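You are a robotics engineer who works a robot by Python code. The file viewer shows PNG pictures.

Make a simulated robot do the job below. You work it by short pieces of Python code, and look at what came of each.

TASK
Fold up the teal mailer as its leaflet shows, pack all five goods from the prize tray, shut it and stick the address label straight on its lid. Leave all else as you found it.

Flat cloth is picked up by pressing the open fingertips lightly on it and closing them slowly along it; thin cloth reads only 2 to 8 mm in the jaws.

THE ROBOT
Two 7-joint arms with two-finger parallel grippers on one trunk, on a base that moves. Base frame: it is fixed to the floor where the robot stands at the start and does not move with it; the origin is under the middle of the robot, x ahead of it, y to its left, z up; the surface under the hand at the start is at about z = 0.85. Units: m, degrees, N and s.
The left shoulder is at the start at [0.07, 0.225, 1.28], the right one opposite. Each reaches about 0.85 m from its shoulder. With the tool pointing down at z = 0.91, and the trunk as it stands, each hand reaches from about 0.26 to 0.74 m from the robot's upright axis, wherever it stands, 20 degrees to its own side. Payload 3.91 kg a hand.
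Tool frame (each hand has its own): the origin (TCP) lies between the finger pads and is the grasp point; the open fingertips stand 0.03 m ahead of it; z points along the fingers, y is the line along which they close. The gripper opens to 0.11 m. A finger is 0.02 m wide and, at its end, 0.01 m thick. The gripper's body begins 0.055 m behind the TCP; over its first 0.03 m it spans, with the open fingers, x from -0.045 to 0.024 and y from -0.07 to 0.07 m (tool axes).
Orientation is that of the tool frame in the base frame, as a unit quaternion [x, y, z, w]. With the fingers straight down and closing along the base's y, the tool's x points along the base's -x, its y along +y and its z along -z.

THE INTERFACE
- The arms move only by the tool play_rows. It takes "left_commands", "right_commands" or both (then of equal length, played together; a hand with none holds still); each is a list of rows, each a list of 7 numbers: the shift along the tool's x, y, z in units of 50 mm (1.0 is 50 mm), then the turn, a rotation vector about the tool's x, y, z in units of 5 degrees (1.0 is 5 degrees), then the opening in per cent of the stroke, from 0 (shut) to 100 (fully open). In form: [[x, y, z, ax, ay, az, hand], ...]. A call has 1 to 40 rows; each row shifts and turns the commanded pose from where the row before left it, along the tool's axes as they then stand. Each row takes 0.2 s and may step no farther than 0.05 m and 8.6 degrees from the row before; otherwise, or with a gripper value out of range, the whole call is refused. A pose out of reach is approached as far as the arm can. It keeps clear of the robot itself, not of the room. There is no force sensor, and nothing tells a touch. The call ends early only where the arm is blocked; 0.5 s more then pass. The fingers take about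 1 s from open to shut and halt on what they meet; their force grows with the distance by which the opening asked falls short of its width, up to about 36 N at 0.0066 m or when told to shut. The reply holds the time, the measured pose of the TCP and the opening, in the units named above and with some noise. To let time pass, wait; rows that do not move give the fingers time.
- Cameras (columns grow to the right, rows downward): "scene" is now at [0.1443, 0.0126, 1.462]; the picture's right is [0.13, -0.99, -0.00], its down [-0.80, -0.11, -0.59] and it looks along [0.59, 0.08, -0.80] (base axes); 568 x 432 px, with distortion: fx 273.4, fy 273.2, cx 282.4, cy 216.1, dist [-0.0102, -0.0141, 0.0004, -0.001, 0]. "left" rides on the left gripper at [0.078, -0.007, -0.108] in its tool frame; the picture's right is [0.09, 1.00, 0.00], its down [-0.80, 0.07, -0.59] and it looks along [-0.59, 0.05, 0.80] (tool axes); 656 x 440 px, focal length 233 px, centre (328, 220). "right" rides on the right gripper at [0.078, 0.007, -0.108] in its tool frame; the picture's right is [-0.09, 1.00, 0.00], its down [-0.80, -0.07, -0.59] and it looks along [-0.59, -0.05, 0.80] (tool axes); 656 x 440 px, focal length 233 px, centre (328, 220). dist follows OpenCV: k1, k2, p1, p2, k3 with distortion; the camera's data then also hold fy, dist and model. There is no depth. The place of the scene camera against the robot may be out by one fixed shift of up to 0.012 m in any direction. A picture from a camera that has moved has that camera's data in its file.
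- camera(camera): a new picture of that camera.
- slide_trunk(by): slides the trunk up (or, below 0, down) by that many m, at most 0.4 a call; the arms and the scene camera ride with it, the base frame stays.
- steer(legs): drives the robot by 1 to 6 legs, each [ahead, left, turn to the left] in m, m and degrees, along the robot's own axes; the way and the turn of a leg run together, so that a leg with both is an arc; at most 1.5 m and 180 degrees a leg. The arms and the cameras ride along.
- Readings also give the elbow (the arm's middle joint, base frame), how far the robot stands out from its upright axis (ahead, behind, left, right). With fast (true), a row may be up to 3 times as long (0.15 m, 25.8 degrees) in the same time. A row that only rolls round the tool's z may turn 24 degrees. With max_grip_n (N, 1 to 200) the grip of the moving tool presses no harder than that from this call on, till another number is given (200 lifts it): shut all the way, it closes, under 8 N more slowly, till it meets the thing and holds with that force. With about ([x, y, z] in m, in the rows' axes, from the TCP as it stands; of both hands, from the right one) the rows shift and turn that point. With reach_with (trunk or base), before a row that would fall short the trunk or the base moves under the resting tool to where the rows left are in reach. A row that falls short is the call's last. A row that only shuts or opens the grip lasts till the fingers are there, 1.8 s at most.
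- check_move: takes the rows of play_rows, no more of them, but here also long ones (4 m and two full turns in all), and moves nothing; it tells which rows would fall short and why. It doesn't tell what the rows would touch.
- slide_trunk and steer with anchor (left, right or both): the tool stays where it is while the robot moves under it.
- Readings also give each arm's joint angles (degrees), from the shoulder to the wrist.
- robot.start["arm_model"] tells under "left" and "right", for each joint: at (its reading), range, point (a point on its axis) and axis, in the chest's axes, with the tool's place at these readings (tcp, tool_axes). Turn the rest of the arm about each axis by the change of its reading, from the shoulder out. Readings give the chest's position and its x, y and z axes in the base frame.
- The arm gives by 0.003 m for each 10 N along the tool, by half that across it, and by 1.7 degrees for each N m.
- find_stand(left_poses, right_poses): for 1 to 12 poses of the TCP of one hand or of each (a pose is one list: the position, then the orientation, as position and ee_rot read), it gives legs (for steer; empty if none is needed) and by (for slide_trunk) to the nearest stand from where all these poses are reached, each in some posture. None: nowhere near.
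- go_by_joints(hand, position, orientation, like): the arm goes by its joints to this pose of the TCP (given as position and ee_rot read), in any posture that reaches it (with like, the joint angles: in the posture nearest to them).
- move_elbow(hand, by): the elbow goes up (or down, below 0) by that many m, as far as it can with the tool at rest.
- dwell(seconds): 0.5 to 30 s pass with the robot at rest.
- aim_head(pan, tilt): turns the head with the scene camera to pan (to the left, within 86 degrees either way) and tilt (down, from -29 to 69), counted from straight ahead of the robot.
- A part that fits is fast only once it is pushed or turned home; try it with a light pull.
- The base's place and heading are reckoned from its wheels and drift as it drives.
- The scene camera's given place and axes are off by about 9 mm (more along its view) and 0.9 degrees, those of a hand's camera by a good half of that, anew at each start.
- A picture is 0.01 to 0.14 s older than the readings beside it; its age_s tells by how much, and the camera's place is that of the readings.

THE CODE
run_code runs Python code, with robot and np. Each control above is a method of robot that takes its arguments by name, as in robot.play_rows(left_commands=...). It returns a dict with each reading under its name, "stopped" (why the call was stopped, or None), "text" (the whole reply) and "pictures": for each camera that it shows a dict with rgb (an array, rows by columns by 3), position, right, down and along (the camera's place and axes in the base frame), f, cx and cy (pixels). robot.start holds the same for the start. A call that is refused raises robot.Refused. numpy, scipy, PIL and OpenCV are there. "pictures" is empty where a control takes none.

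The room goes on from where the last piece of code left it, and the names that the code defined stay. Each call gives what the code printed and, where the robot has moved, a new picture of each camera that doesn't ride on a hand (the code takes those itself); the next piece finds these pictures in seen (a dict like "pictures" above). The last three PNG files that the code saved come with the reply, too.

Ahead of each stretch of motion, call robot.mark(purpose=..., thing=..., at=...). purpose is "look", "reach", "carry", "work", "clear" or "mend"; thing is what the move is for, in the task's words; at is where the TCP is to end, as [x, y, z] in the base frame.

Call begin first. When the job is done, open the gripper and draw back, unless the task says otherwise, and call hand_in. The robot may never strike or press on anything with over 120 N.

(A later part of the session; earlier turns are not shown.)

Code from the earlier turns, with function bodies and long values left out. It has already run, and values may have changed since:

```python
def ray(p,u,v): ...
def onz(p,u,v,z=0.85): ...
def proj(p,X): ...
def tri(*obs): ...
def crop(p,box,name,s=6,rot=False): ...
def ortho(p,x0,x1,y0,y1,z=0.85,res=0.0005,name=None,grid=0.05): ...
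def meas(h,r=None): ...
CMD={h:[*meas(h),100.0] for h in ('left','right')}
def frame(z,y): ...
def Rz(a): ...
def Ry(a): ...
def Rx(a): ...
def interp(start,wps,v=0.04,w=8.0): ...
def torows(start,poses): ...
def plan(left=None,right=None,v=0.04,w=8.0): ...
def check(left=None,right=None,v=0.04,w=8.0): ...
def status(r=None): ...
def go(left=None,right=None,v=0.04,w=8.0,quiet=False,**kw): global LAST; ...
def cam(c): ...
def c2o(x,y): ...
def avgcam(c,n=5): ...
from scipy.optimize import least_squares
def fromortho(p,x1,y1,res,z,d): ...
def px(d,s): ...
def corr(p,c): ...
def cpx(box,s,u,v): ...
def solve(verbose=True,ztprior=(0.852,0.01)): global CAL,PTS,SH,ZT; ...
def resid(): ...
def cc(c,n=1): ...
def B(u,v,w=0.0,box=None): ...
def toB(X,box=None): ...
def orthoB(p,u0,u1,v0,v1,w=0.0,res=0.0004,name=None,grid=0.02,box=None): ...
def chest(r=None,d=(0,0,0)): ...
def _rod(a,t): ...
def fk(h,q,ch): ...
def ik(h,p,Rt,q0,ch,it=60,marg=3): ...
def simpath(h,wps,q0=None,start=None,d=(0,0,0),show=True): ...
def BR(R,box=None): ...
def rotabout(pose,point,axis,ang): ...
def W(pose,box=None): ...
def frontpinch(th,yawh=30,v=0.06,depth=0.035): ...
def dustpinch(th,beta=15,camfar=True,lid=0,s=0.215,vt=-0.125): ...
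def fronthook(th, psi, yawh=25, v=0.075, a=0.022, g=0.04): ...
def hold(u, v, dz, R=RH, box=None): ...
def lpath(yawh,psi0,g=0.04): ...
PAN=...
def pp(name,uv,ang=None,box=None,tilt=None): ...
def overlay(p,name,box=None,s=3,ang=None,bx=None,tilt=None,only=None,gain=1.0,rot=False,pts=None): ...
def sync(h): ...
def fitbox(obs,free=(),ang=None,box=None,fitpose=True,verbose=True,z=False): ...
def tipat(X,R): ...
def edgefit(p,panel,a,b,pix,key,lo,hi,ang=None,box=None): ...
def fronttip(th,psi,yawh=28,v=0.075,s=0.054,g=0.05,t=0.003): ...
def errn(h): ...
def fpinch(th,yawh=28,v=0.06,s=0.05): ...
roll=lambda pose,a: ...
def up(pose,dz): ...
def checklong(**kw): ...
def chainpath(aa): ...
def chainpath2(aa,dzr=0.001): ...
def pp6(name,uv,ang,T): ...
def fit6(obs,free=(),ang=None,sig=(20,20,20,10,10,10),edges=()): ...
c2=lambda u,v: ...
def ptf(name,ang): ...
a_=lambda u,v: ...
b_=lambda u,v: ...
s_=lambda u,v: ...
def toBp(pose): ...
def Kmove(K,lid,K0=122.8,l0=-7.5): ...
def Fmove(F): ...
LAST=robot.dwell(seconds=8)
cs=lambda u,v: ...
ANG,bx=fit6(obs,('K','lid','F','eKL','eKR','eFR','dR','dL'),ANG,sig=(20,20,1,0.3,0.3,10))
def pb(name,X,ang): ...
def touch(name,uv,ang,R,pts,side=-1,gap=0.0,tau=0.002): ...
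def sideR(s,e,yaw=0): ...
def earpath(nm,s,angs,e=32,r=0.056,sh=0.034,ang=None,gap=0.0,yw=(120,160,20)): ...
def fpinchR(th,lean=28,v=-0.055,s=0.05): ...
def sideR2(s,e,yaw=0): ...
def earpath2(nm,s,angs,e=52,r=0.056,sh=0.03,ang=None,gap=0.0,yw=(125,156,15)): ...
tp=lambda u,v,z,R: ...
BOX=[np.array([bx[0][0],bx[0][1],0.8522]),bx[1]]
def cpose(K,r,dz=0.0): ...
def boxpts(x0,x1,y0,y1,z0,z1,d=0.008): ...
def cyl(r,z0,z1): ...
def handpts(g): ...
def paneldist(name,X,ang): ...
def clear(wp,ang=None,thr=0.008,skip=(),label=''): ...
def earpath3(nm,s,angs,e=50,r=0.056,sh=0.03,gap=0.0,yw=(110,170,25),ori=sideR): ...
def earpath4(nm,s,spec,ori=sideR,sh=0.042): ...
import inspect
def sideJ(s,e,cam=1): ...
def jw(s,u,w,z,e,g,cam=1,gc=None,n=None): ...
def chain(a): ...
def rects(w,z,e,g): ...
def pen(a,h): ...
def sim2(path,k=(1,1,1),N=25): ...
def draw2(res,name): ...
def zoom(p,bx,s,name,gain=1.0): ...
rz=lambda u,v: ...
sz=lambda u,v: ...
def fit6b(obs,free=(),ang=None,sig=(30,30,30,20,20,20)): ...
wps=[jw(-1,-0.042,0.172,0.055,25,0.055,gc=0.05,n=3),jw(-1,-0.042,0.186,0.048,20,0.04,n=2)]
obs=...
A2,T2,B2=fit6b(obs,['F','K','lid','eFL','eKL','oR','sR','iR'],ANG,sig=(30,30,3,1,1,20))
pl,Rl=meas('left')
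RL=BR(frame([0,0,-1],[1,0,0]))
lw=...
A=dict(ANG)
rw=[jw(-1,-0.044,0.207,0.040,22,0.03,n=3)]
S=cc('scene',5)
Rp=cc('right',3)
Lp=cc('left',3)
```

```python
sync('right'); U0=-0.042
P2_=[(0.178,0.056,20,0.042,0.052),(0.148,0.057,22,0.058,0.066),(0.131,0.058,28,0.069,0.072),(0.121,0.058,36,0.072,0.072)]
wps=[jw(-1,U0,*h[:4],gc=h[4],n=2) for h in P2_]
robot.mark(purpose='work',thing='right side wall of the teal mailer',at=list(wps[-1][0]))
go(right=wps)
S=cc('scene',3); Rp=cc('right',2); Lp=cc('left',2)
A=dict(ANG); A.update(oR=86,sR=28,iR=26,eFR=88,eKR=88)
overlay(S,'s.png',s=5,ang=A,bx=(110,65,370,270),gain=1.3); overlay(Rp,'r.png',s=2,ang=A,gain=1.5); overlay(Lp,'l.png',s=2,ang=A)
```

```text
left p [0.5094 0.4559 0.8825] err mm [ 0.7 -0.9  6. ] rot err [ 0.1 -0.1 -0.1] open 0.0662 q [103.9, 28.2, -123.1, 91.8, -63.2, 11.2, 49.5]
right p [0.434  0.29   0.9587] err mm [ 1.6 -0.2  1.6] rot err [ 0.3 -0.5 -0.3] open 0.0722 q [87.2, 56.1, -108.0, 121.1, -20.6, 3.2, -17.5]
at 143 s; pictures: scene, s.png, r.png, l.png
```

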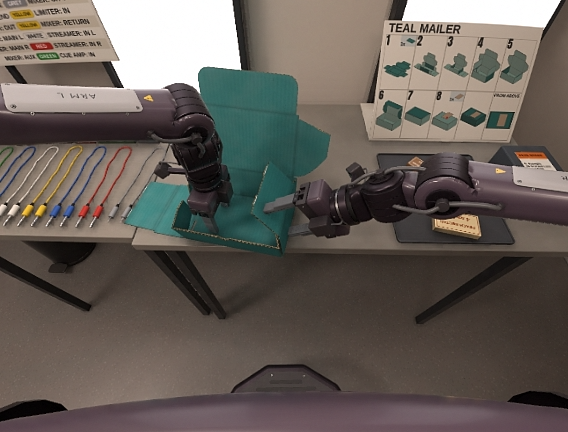

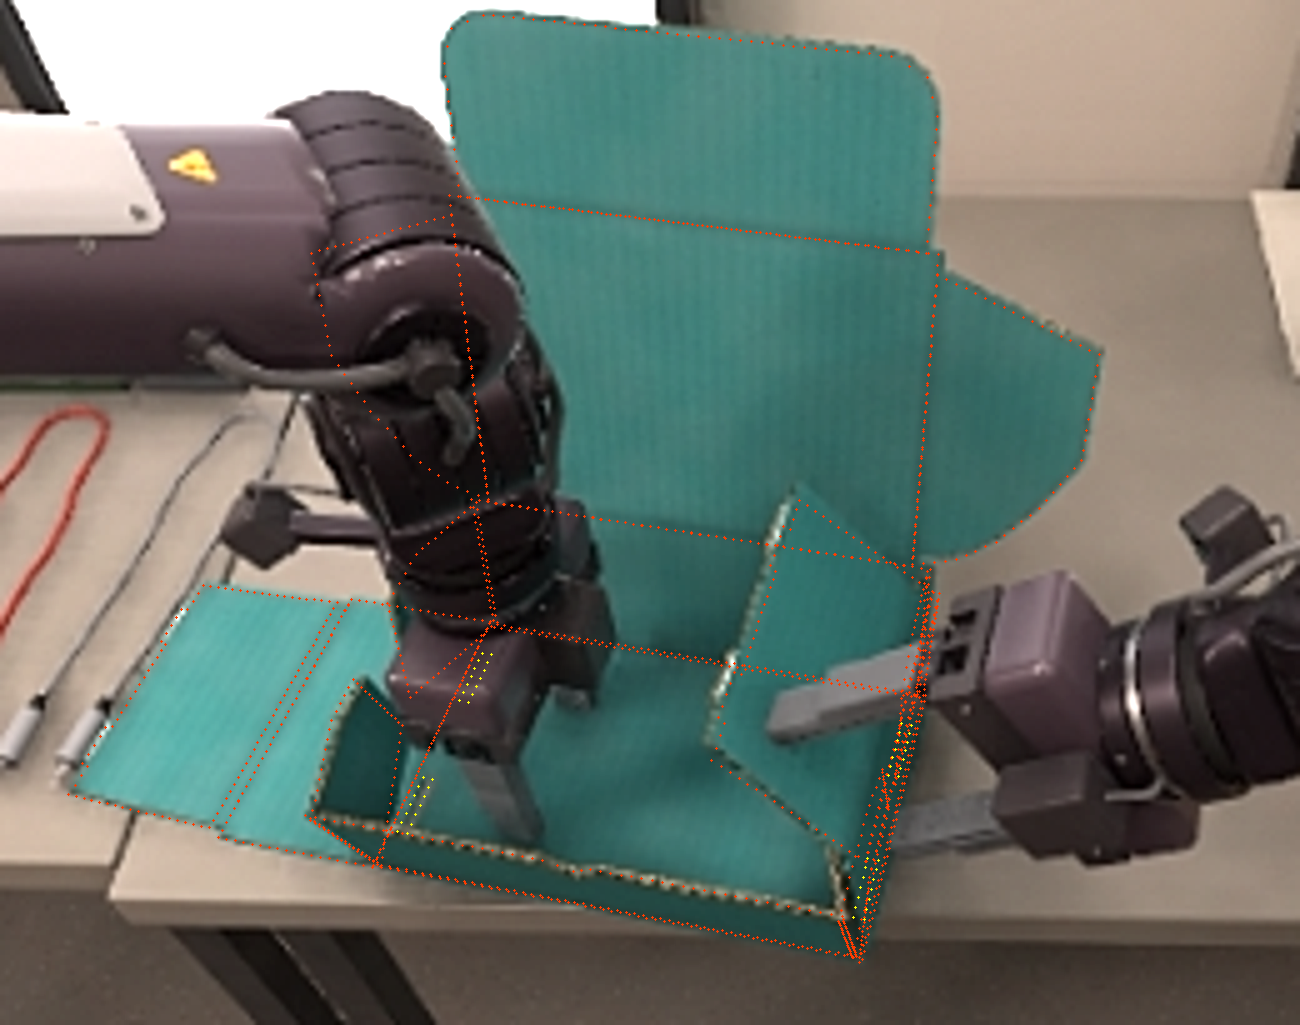

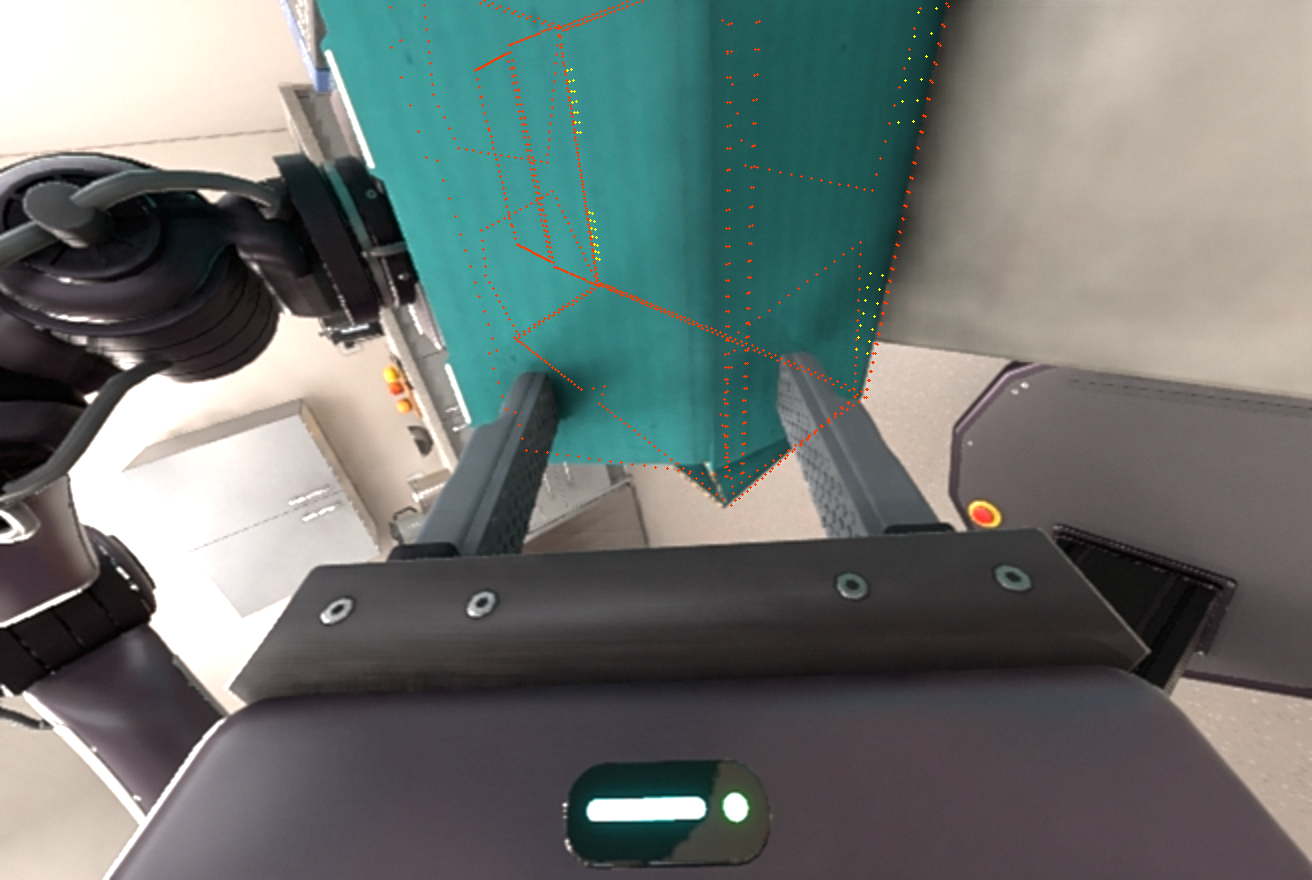

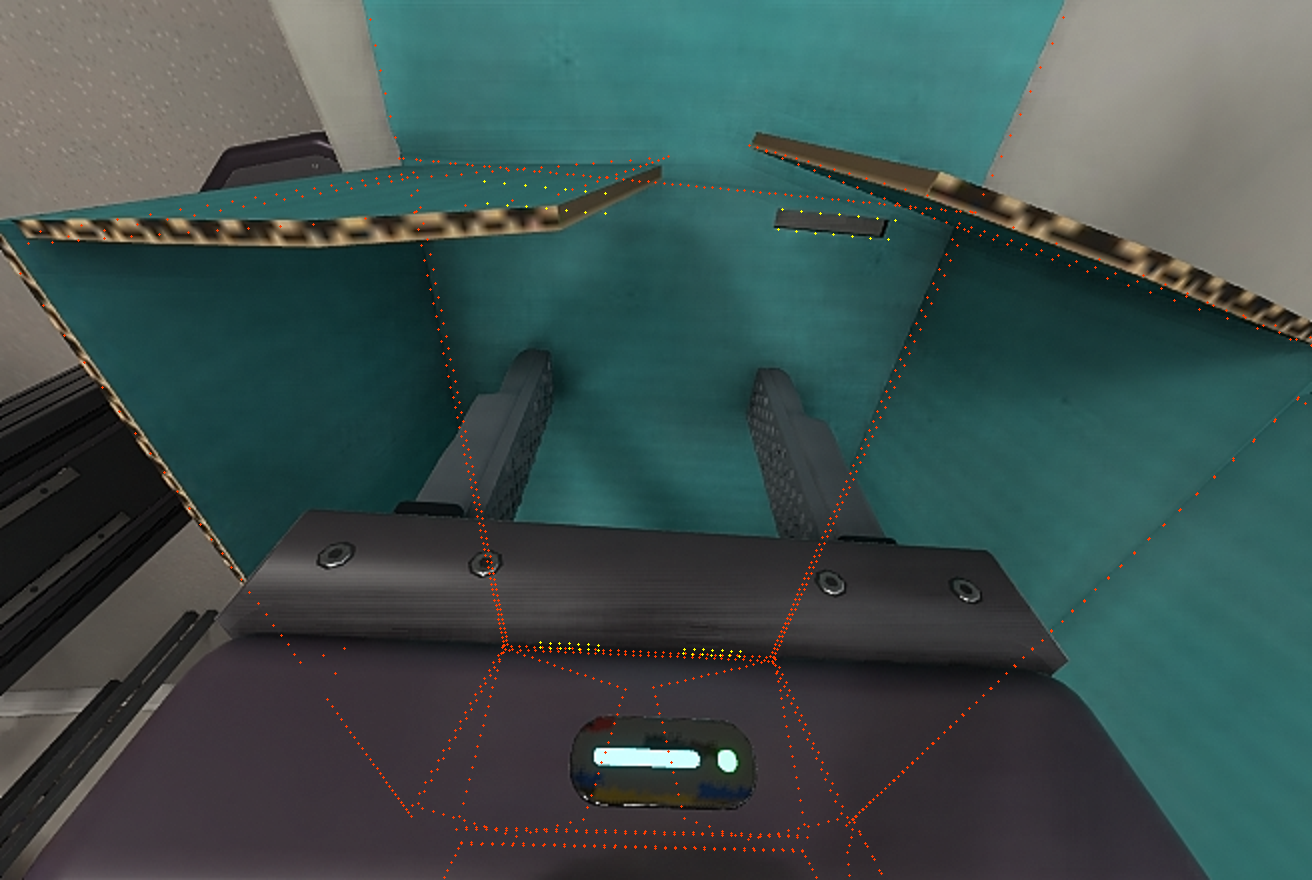

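```python
S=cc('scene',8); Rp=cc('right',4)
zoom(S,(235,150,325,270),9,'s2.png',1.7); zoom(Rp,(300,170,450,270),8,'r2.png',2.0)
obs=[(Rp,'oR',(-0.075,-0.1935,-0.0028),c2(720,461)),(Rp,'iR',(0.028,-0.279,-0.0028),c2(372,176)),(Rp,'iR',(-0.050,-0.279,-0.0028),c2(466,428)),(Rp,'F',(-0.152,-0.1125,-0.0014),c2(726,504)),
(S,'iR',(0.068,-0.276,-0.0014),sz(793,487)),(S,'iR',(-0.068,-0.276,-0.0014),sz(708,745)),(S,'F',(-0.152,-0.1125,-0.0014),sz(845,917)),(S,'F',(-0.074,-0.1125,-0.0028),sz(861,958))]
A2,T2,B2=fit6b(obs,['F','oR','sR','iR'],A,sig=(1,1,1,0.3,0.3,0.3))
print(toB(meas('right')[0]+meas('right')[1].apply([0,0.036,0.0305])),toB(meas('right')[0]+meas('right')[1].apply([0,-0.036,0.0305])))
```

```text
c [0.5002 0.4023 0.8517] roll,pitch [ 0.  -0.3] yaw -13.0 {'F': 77.5, 'oR': 97.8, 'sR': 10.1, 'iR': 18.4} res [-1.1, 2.3, -0.6, -1.6, 2.2, 0.3, 2.8, -0.1, 0.1, -1.5, -1.0, -0.2, -0.6, -0.3, -1.3, 1.4]
[-0.04   -0.1205  0.0597] [-0.0402 -0.0786  0.1182]
at 143 s; pictures: s2.png, r2.png
```

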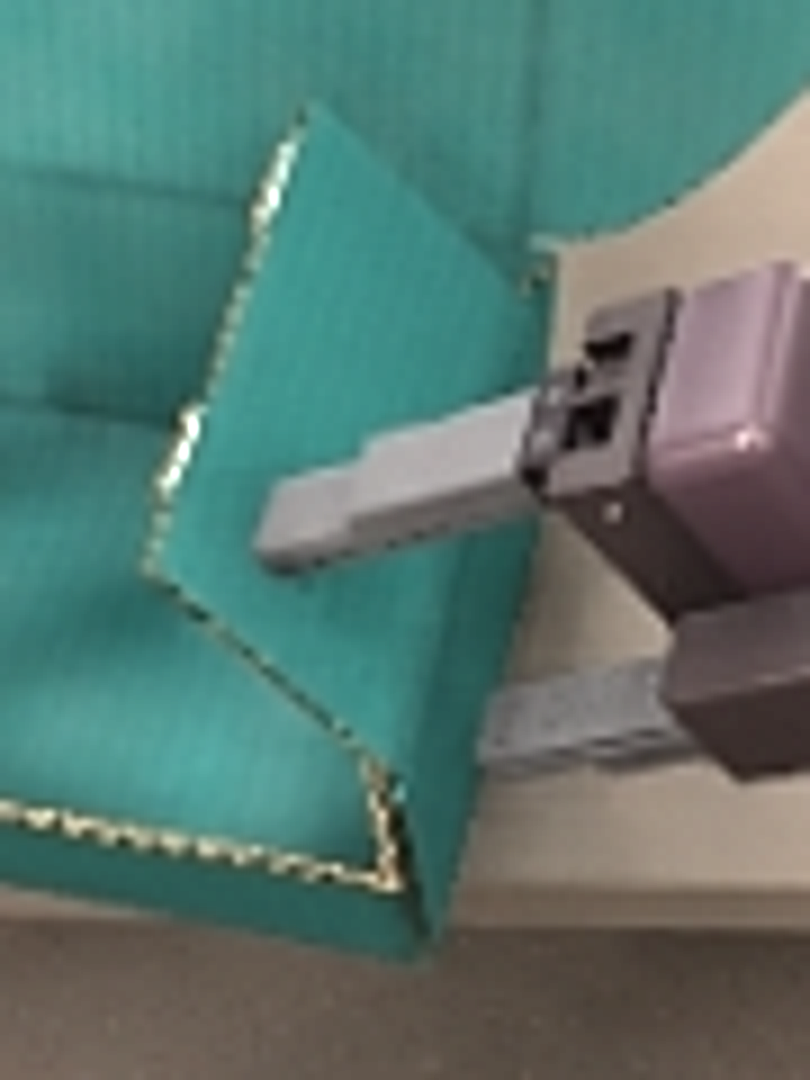

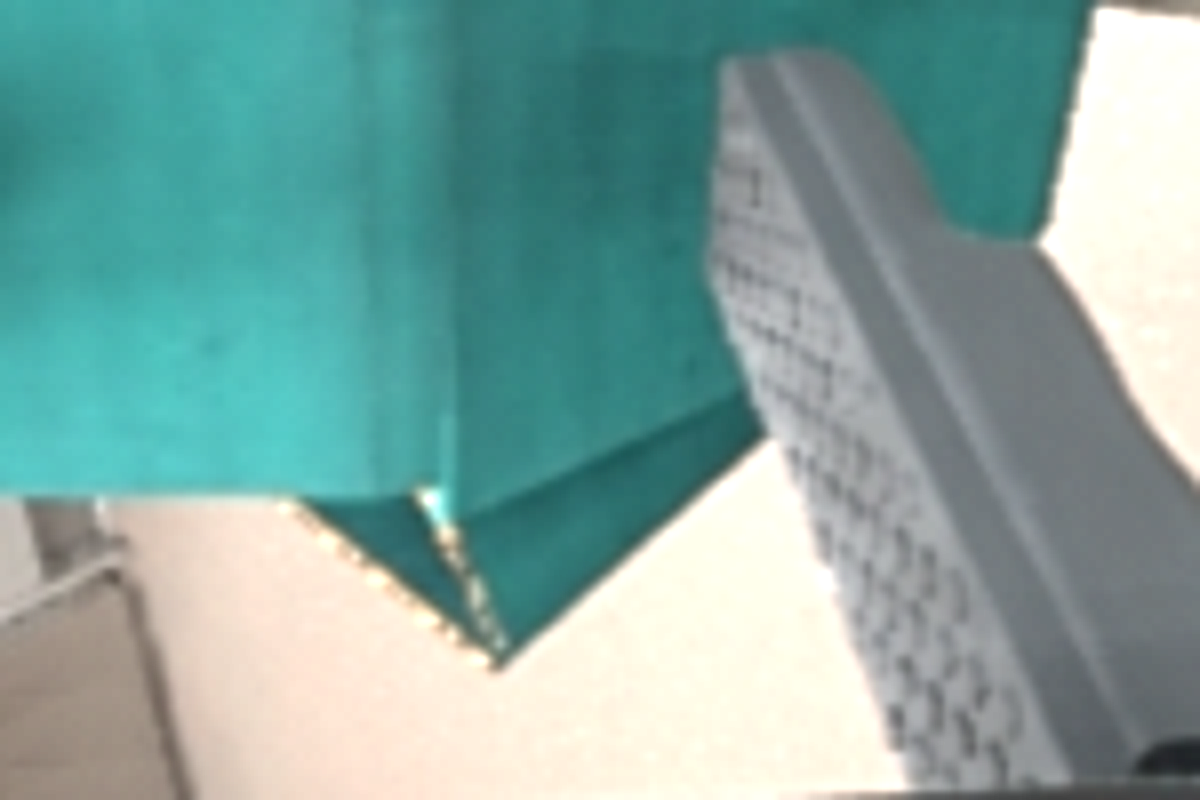

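```python
sync('right')
P3_=[(0.1200,0.058,41.5,0.064,0.061),(0.119,0.052,58,0.059,0.055),(0.1185,0.047,68.5,0.0515,0.046),(0.118,0.040,77,0.040,0.040)]
wps=[jw(-1,U0,*h[:4],gc=h[4],n=2) for h in P3_]
robot.mark(purpose='work',thing='right inner panel of the teal mailer',at=list(wps[-1][0]))
go(right=wps)
S=cc('scene',3); Rp=cc('right',2)
A=dict(ANG); A.update(oR=90,sR=67,iR=67,eFR=90,eKR=90,F=80,K=80)
overlay(S,'s.png',s=5,ang=A,bx=(110,65,370,270),gain=1.3); overlay(Rp,'r.png',s=2,ang=A,gain=1.5)
```

```text
STOPPED stopped in row 8 (right hand): the arm was blocked; the commanded pose is now the measured one
t: 145.7
left_position: [0.5124, 0.4571, 0.8839]
left_ee_rot: [0.783, 0.622, 0.001, 0.001]
left_opening: 0.0662
left_joint angles: [104.2, 28.1, -122.9, 91.4, -63.5, 11.7, 49.2]
left_elbow: [0.3336, 0.6566, 1.2686]
right_position: [0.4403, 0.3123, 0.9564]
right_ee_rot: [0.983, -0.106, 0.016, -0.151]
right_opening: 0.0404
right_joint angles: [104.2, 25.7, -106.7, 108.4, -58.5, 7.0, 6.8]
right_elbow: [0.3412, -0.0342, 1.2738]
right joints allow a turn about the tool's z of: [170.0, -200.0]
trunk travel left (down, up): [-0.708, 0.232]
robot x, y, heading: [-0.0, 0.3075, -0.1]
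stands out: [0.573, 0.265, 0.43, 0.407]
chest position: [0.0033, 0.3016, 1.2115]
chest axes: [[1.0, 0.0034, -0.0032], [-0.0034, 1.0, 0.0008], [0.0032, -0.0007, 1.0]]
head pan, tilt: [0.0, 56.1]
stopped in row 8 (right hand): the arm was blocked; the commanded pose is now the measured one
left p [0.5124 0.4571 0.8839] err mm [3.7 0.3 7.4] rot err [-0.  -0.2 -0.1] open 0.0662 q [104.2, 28.1, -122.9, 91.4, -63.5, 11.7, 49.2]
right p [0.4403 0.3123 0.9564] err mm [ 3.6  3.5 30.2] rot err [ 4.4 -0.9  0.6] open 0.0404 q [104.2, 25.7, -106.7, 108.4, -58.5, 7.0, 6.8]
at 146 s; pictures: scene, s.png, r.png
```

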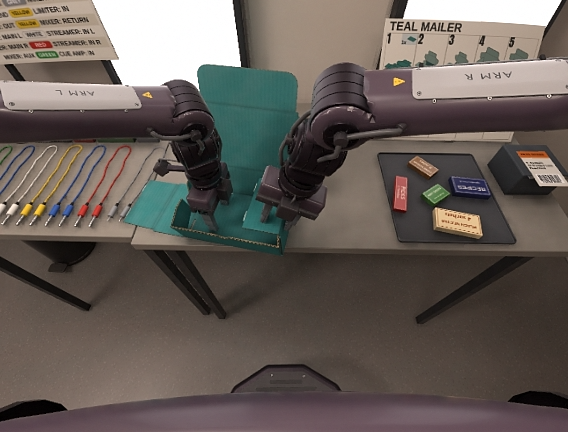

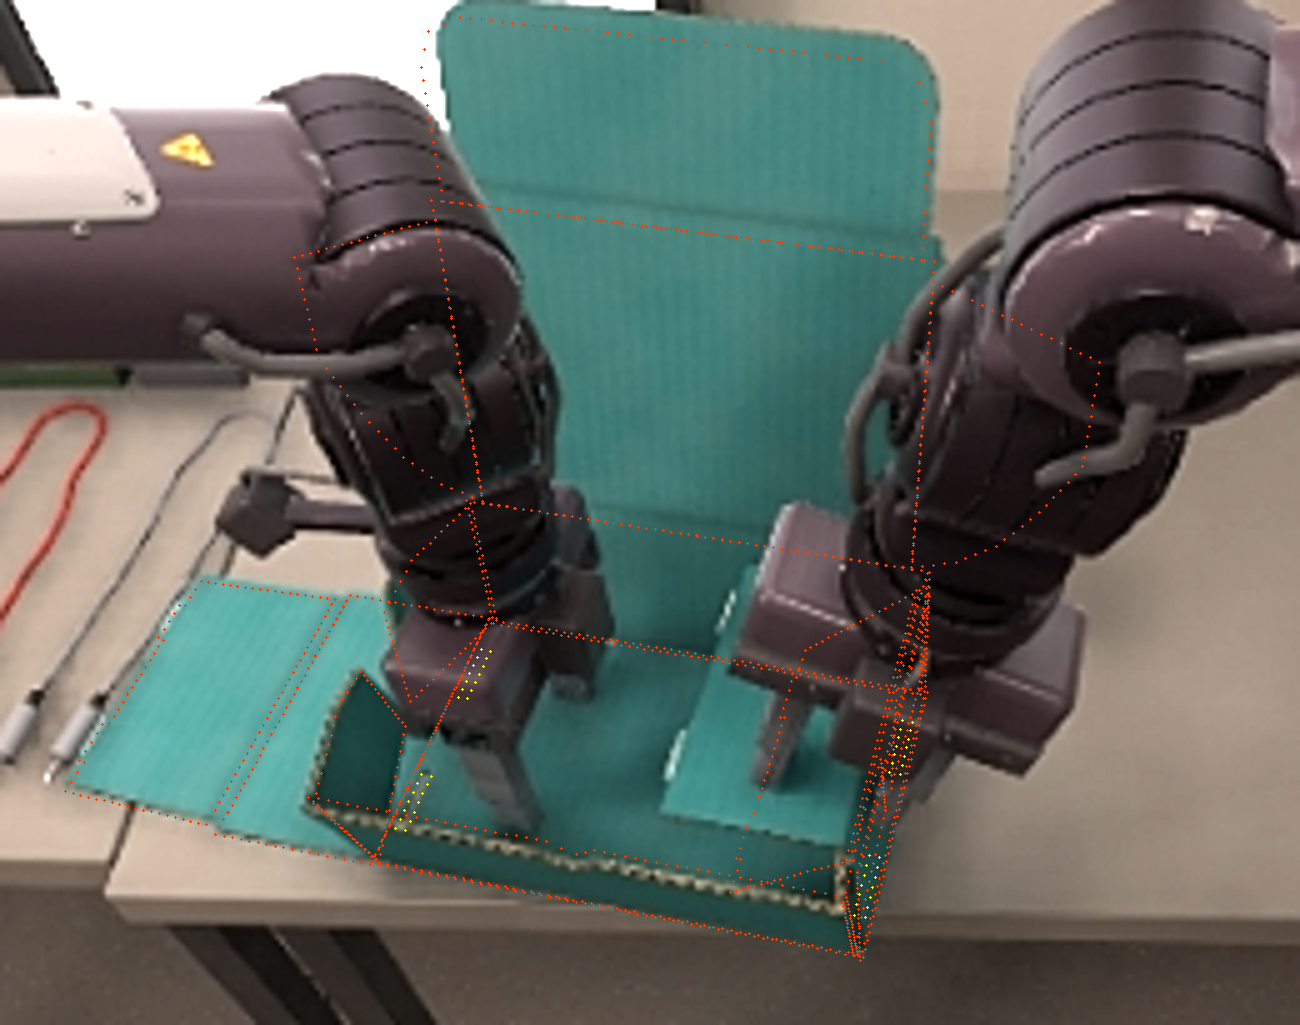

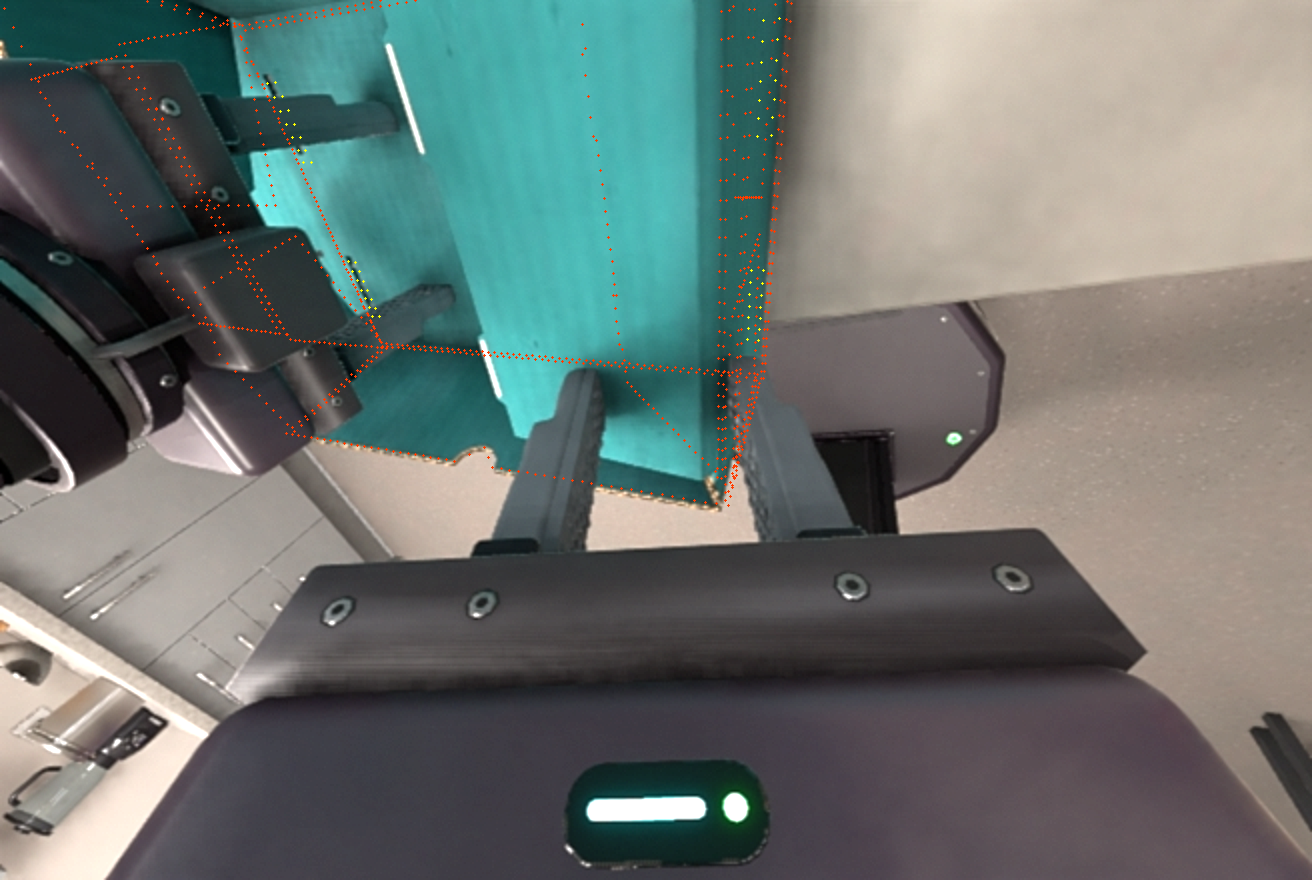

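```python
S=cc('scene',8); Rp=cc('right',4); Lp=cc('left',3)
zoom(S,(230,160,320,270),10,'s2.png',1.7); zoom(Rp,(220,0,440,270),4,'r2.png',1.5); overlay(Lp,'l.png',s=2)
for h in ('left','right'):
    p,R=meas(h); g=LAST[h+'_opening']
    for sg in (-1,1): print(h,sg,np.round(toB(p+R.apply([0,sg*(g/2),0.0305])),4))
```

```text
left -1 [-0.0345  0.0562  0.0013]
left 1 [0.0317 0.056  0.0015]
right -1 [-0.0396 -0.0728  0.0814]
right 1 [-0.0392 -0.1113  0.0692]
at 146 s; pictures: s2.png, r2.png, l.png
```

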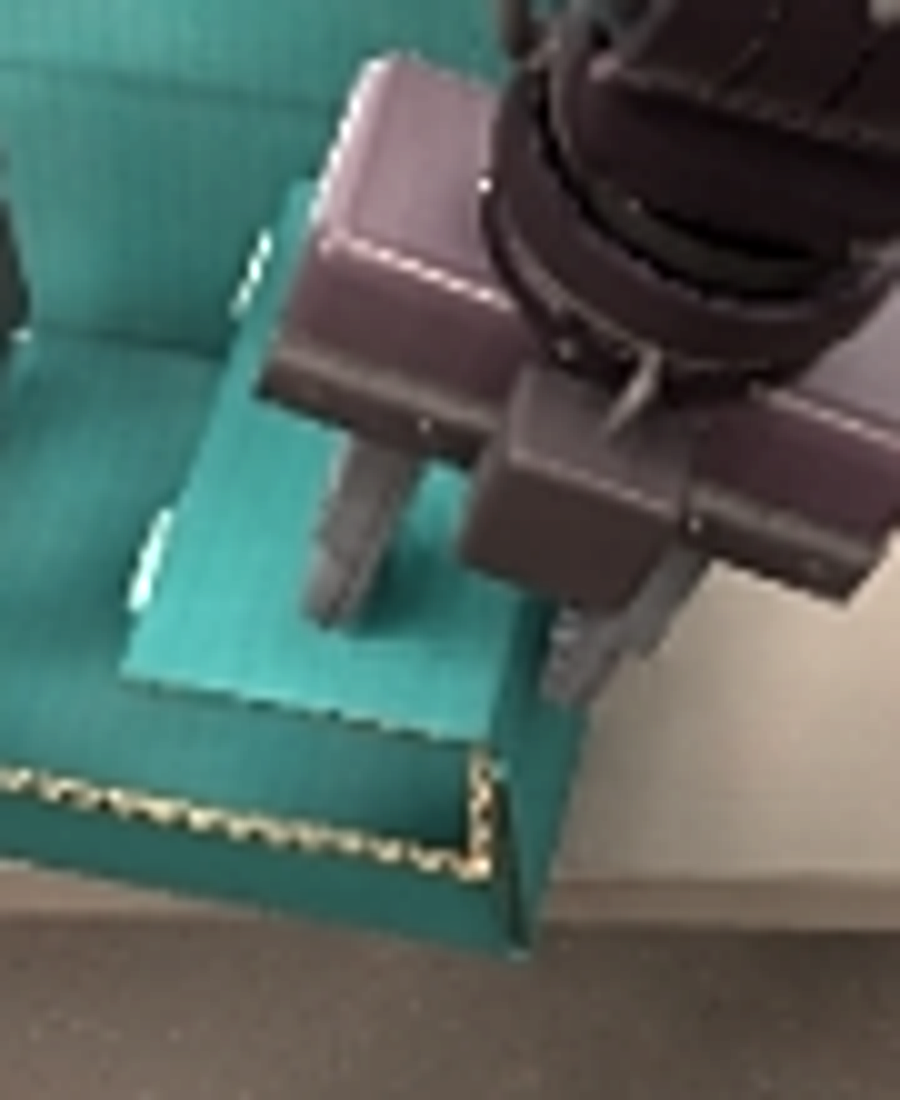

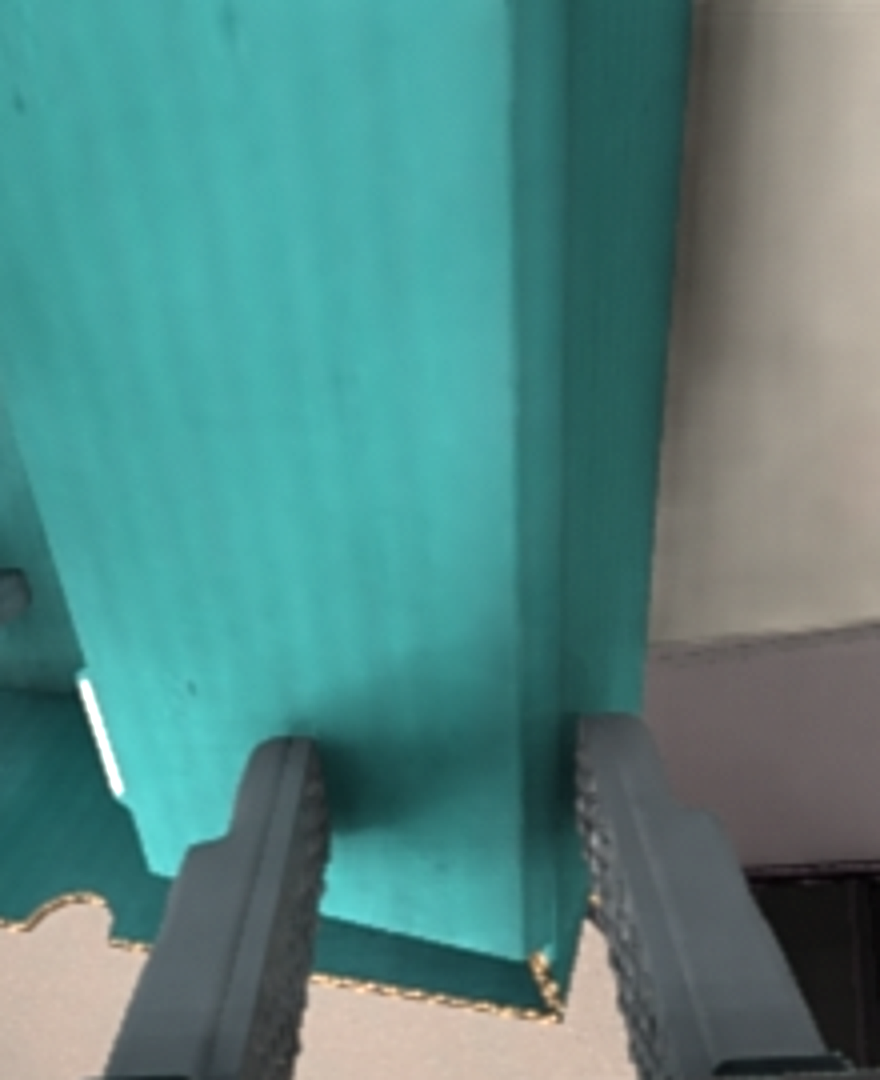

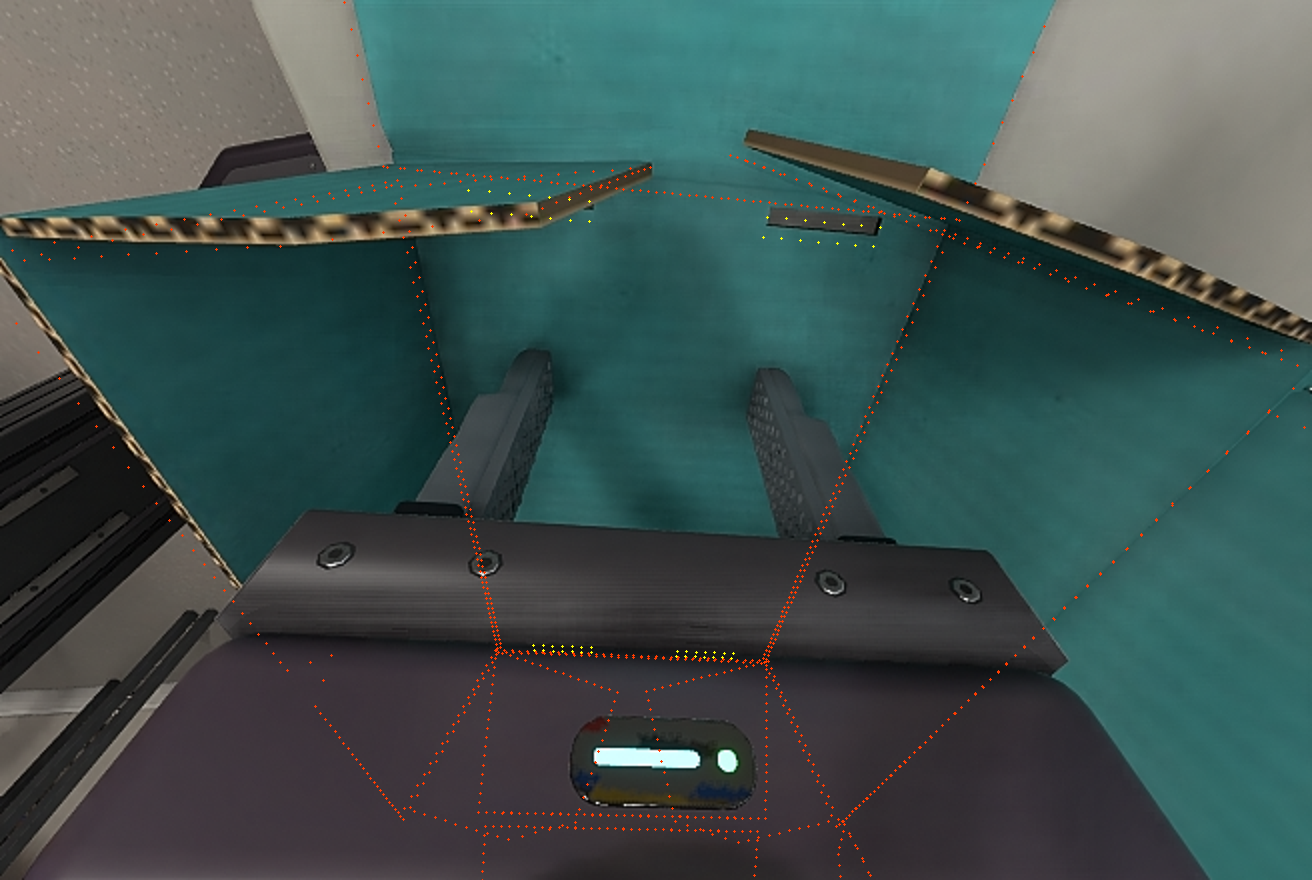

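```python
rz=lambda u,v: cpx((220,0),4,u,v); s2=lambda u,v: cpx((230,160),10,u,v)
obs=[(Rp,'iR',(-0.071,-0.200,-0.0028),rz(524,960)),(Rp,'iR',(-0.068,-0.276,-0.0028),rz(152,875)),(Rp,'iR',(-0.028,-0.279,-0.0028),rz(80,673)),(Rp,'iR',(-0.050,-0.279,-0.0028),rz(118,798)),
(Rp,'iR',(0.028,-0.279,-0.0028),c2(419,154)),(Rp,'iR',(0.050,-0.279,-0.0028),c2(386,45)),(Rp,'F',(-0.152,-0.1125,-0.0014),rz(558,1019)),(Rp,'F',(-0.152,-0.01,-0.0014),rz(112,942)),(Rp,'F',(-0.152,0.01,-0.0014),rz(24,927)),
(Rp,'eFR',(-0.1484,-0.121,-0.0014),rz(541,968)),
(Lp,'base',(0.0235,0.112),c2(770,207)),(Lp,'base',(0.0545,0.112),c2(882,217)),(Lp,'base',(0.0235,0.107),c2(767,225)),(Lp,'base',(0.0545,0.107),c2(879,236)),
(Lp,'eFL',(-0.133,0.182,-0.0014),c2(652,168)),(Lp,'eFL',(-0.146,0.158,-0.0014),c2(538,214)),(Lp,'eKL',(0.133,0.182,-0.0014),c2(749,136)),(Lp,'eKL',(0.146,0.158,-0.0014),c2(927,180)),
(S,'F',(-0.152,-0.1125,-0.0014),s2(482,872)),(S,'F',(-0.074,-0.1125,-0.0028),s2(525,958)),(S,'iR',(-0.068,-0.276,-0.0028),s2(124,668)),(S,'iR',(0.068,-0.276,-0.0028),s2(292,182))]
A=dict(ANG); A.update(oR=95,sR=40,iR=45,eFR=100)
A2,T2,B2=fit6b(obs,['F','K','oR','sR','iR','eFR','eFL','eKL'],A,sig=(5,5,1,0.3,0.3,3))
BOX[0]=np.array([*B2[0][:2],0.852]); BOX[1]=B2[1]; ANG.update(A2)
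print(np.round(chain([ANG['oR'],ANG['sR'],ANG['iR']]),4))
for h in ('left','right'):
    p,R=meas(h); g=LAST[h+'_opening']
    for sg in (-1,1): print(h,sg,np.round(toB(p+R.apply([0,sg*(g/2),0.0305])),4))
for a in (75,80,85,90):
    A=dict(ANG); A.update(F=a,K=a)
    print(a,[np.round(pb(n,[f*(0.074+h),0.1125+l,-0.0014],A),4).tolist() for n,f in (('eFL',-1),('eKL',1)) for h,l in ((0.0726,0.036),(0.072,0.0455))])
overlay(Rp,'r.png',s=2,only=['oR','sR','iR','F','eFR','base'])
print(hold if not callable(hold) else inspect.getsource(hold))
```

```text
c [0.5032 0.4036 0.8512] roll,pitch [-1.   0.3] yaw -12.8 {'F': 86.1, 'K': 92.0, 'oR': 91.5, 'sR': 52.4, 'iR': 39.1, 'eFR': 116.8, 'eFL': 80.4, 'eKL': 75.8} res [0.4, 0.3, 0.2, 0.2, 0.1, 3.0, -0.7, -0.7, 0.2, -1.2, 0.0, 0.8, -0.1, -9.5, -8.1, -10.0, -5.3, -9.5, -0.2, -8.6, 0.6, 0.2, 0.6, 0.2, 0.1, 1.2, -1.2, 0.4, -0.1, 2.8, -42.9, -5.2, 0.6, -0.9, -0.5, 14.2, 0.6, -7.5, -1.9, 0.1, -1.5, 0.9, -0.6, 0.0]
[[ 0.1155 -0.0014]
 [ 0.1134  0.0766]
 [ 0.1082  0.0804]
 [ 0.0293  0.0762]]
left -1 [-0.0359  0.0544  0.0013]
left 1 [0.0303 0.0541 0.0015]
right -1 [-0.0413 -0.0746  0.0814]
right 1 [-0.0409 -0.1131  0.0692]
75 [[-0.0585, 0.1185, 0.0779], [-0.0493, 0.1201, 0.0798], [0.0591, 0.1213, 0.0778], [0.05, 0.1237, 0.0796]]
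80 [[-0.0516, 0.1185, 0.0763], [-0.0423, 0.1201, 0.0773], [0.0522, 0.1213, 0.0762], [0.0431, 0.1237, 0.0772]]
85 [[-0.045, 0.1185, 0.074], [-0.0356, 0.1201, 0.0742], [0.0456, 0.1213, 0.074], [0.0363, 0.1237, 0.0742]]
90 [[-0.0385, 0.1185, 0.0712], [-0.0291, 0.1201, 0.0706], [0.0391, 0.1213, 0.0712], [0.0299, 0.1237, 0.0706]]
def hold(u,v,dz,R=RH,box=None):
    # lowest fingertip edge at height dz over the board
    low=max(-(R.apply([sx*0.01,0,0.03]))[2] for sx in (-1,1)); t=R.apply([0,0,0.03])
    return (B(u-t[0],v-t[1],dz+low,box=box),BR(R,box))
at 146 s; pictures: r.png
```

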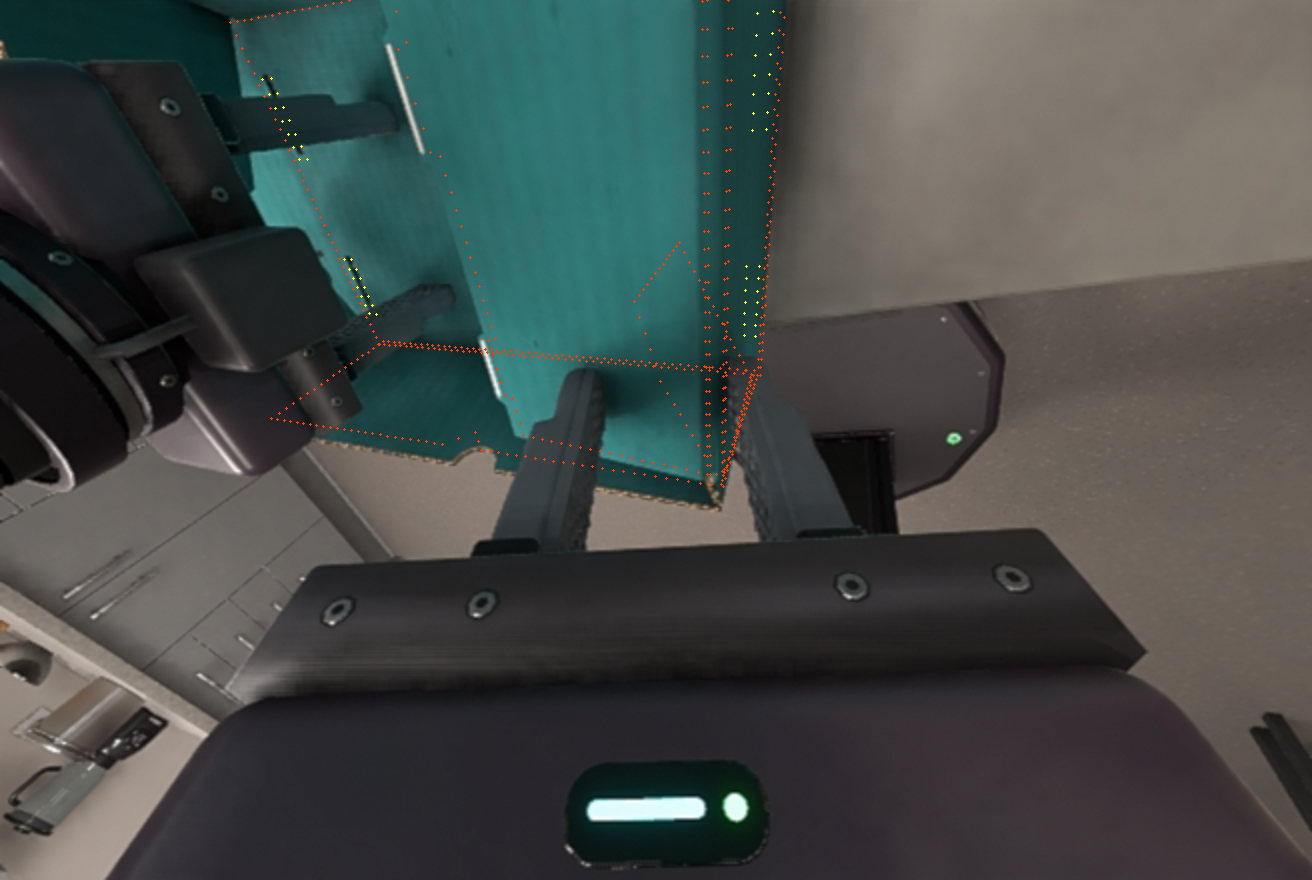

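```python
obs[14:18]=[(Lp,'eFL',(-0.077,0.182,-0.0014),c2(652,168)),(Lp,'eFL',(-0.133,0.182,-0.0014),c2(538,214)),(Lp,'eKL',(0.077,0.182,-0.0014),c2(749,136)),(Lp,'eKL',(0.133,0.182,-0.0014),c2(927,180))]
A=dict(ANG); A.update(oR=95,sR=40,iR=45,eFR=100,F=76,K=76)
A2,T2,B2=fit6b(obs,['F','K','oR','sR','iR','eFR','eFL','eKL'],A,sig=(5,5,1,0.3,0.3,3))
BOX[0]=np.array([*B2[0][:2],0.852]); BOX[1]=B2[1]; ANG.update(A2)
print(np.round(chain([ANG['oR'],ANG['sR'],ANG['iR']]),4))
for h in ('left','right'):
    p,R=meas(h); g=LAST[h+'_opening']
    for sg in (-1,1): print(h,sg,np.round(toB(p+R.apply([0,sg*(g/2),0.0305])),4))
for a in (75,80,85,90):
    A=dict(ANG); A.update(F=a,K=a)
    print(a,[np.round(pb(n,[f*(0.074+h),0.1125+l,-0.0014],A),4).tolist() for n,f in (('eFL',-1),('eKL',1)) for h,l in ((0.0726,0.036),(0.072,0.0455))])
overlay(Rp,'r.png',s=2,only=['oR','sR','iR','F','eFR','base']); overlay(Lp,'l.png',s=2)
```

```text
c [0.5034 0.4039 0.8511] roll,pitch [-0.2  0.1] yaw -12.5 {'F': 75.1, 'K': 74.9, 'oR': 93.9, 'sR': 23.2, 'iR': 67.1, 'eFR': 128.4, 'eFL': 83.2, 'eKL': 77.2} res [0.8, -0.2, 0.8, -0.2, 0.4, 2.7, -0.2, -1.2, -0.1, -1.3, -0.7, 0.7, 2.6, 0.6, -0.1, 1.2, 3.4, 1.9, 0.4, 3.6, 0.4, -0.4, 1.3, -0.7, -0.1, 0.7, -0.5, -0.3, 1.3, -0.2, 0.5, 0.0, -4.7, -0.2, 0.2, 0.0, -0.3, -0.1, -1.7, 0.2, -1.3, 1.0, -0.9, -0.1]
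[[ 0.1155 -0.0014]
 [ 0.1102  0.0764]
 [ 0.1072  0.0822]
 [ 0.0285  0.0764]]
left -1 [-0.0357  0.0543  0.0013]
left 1 [0.0305 0.0536 0.0015]
right -1 [-0.042  -0.0746  0.0814]
right 1 [-0.0419 -0.1132  0.0692]
75 [[-0.0583, 0.1168, 0.078], [-0.049, 0.1179, 0.0798], [0.0589, 0.1205, 0.0778], [0.0498, 0.1226, 0.0796]]
80 [[-0.0514, 0.1168, 0.0763], [-0.042, 0.1179, 0.0774], [0.052, 0.1205, 0.0762], [0.0428, 0.1226, 0.0772]]
85 [[-0.0447, 0.1168, 0.074], [-0.0353, 0.1179, 0.0743], [0.0454, 0.1205, 0.074], [0.0361, 0.1226, 0.0742]]
90 [[-0.0383, 0.1168, 0.0712], [-0.0288, 0.1179, 0.0706], [0.0389, 0.1205, 0.0712], [0.0296, 0.1226, 0.0706]]
at 146 s; pictures: r.png, l.png
```

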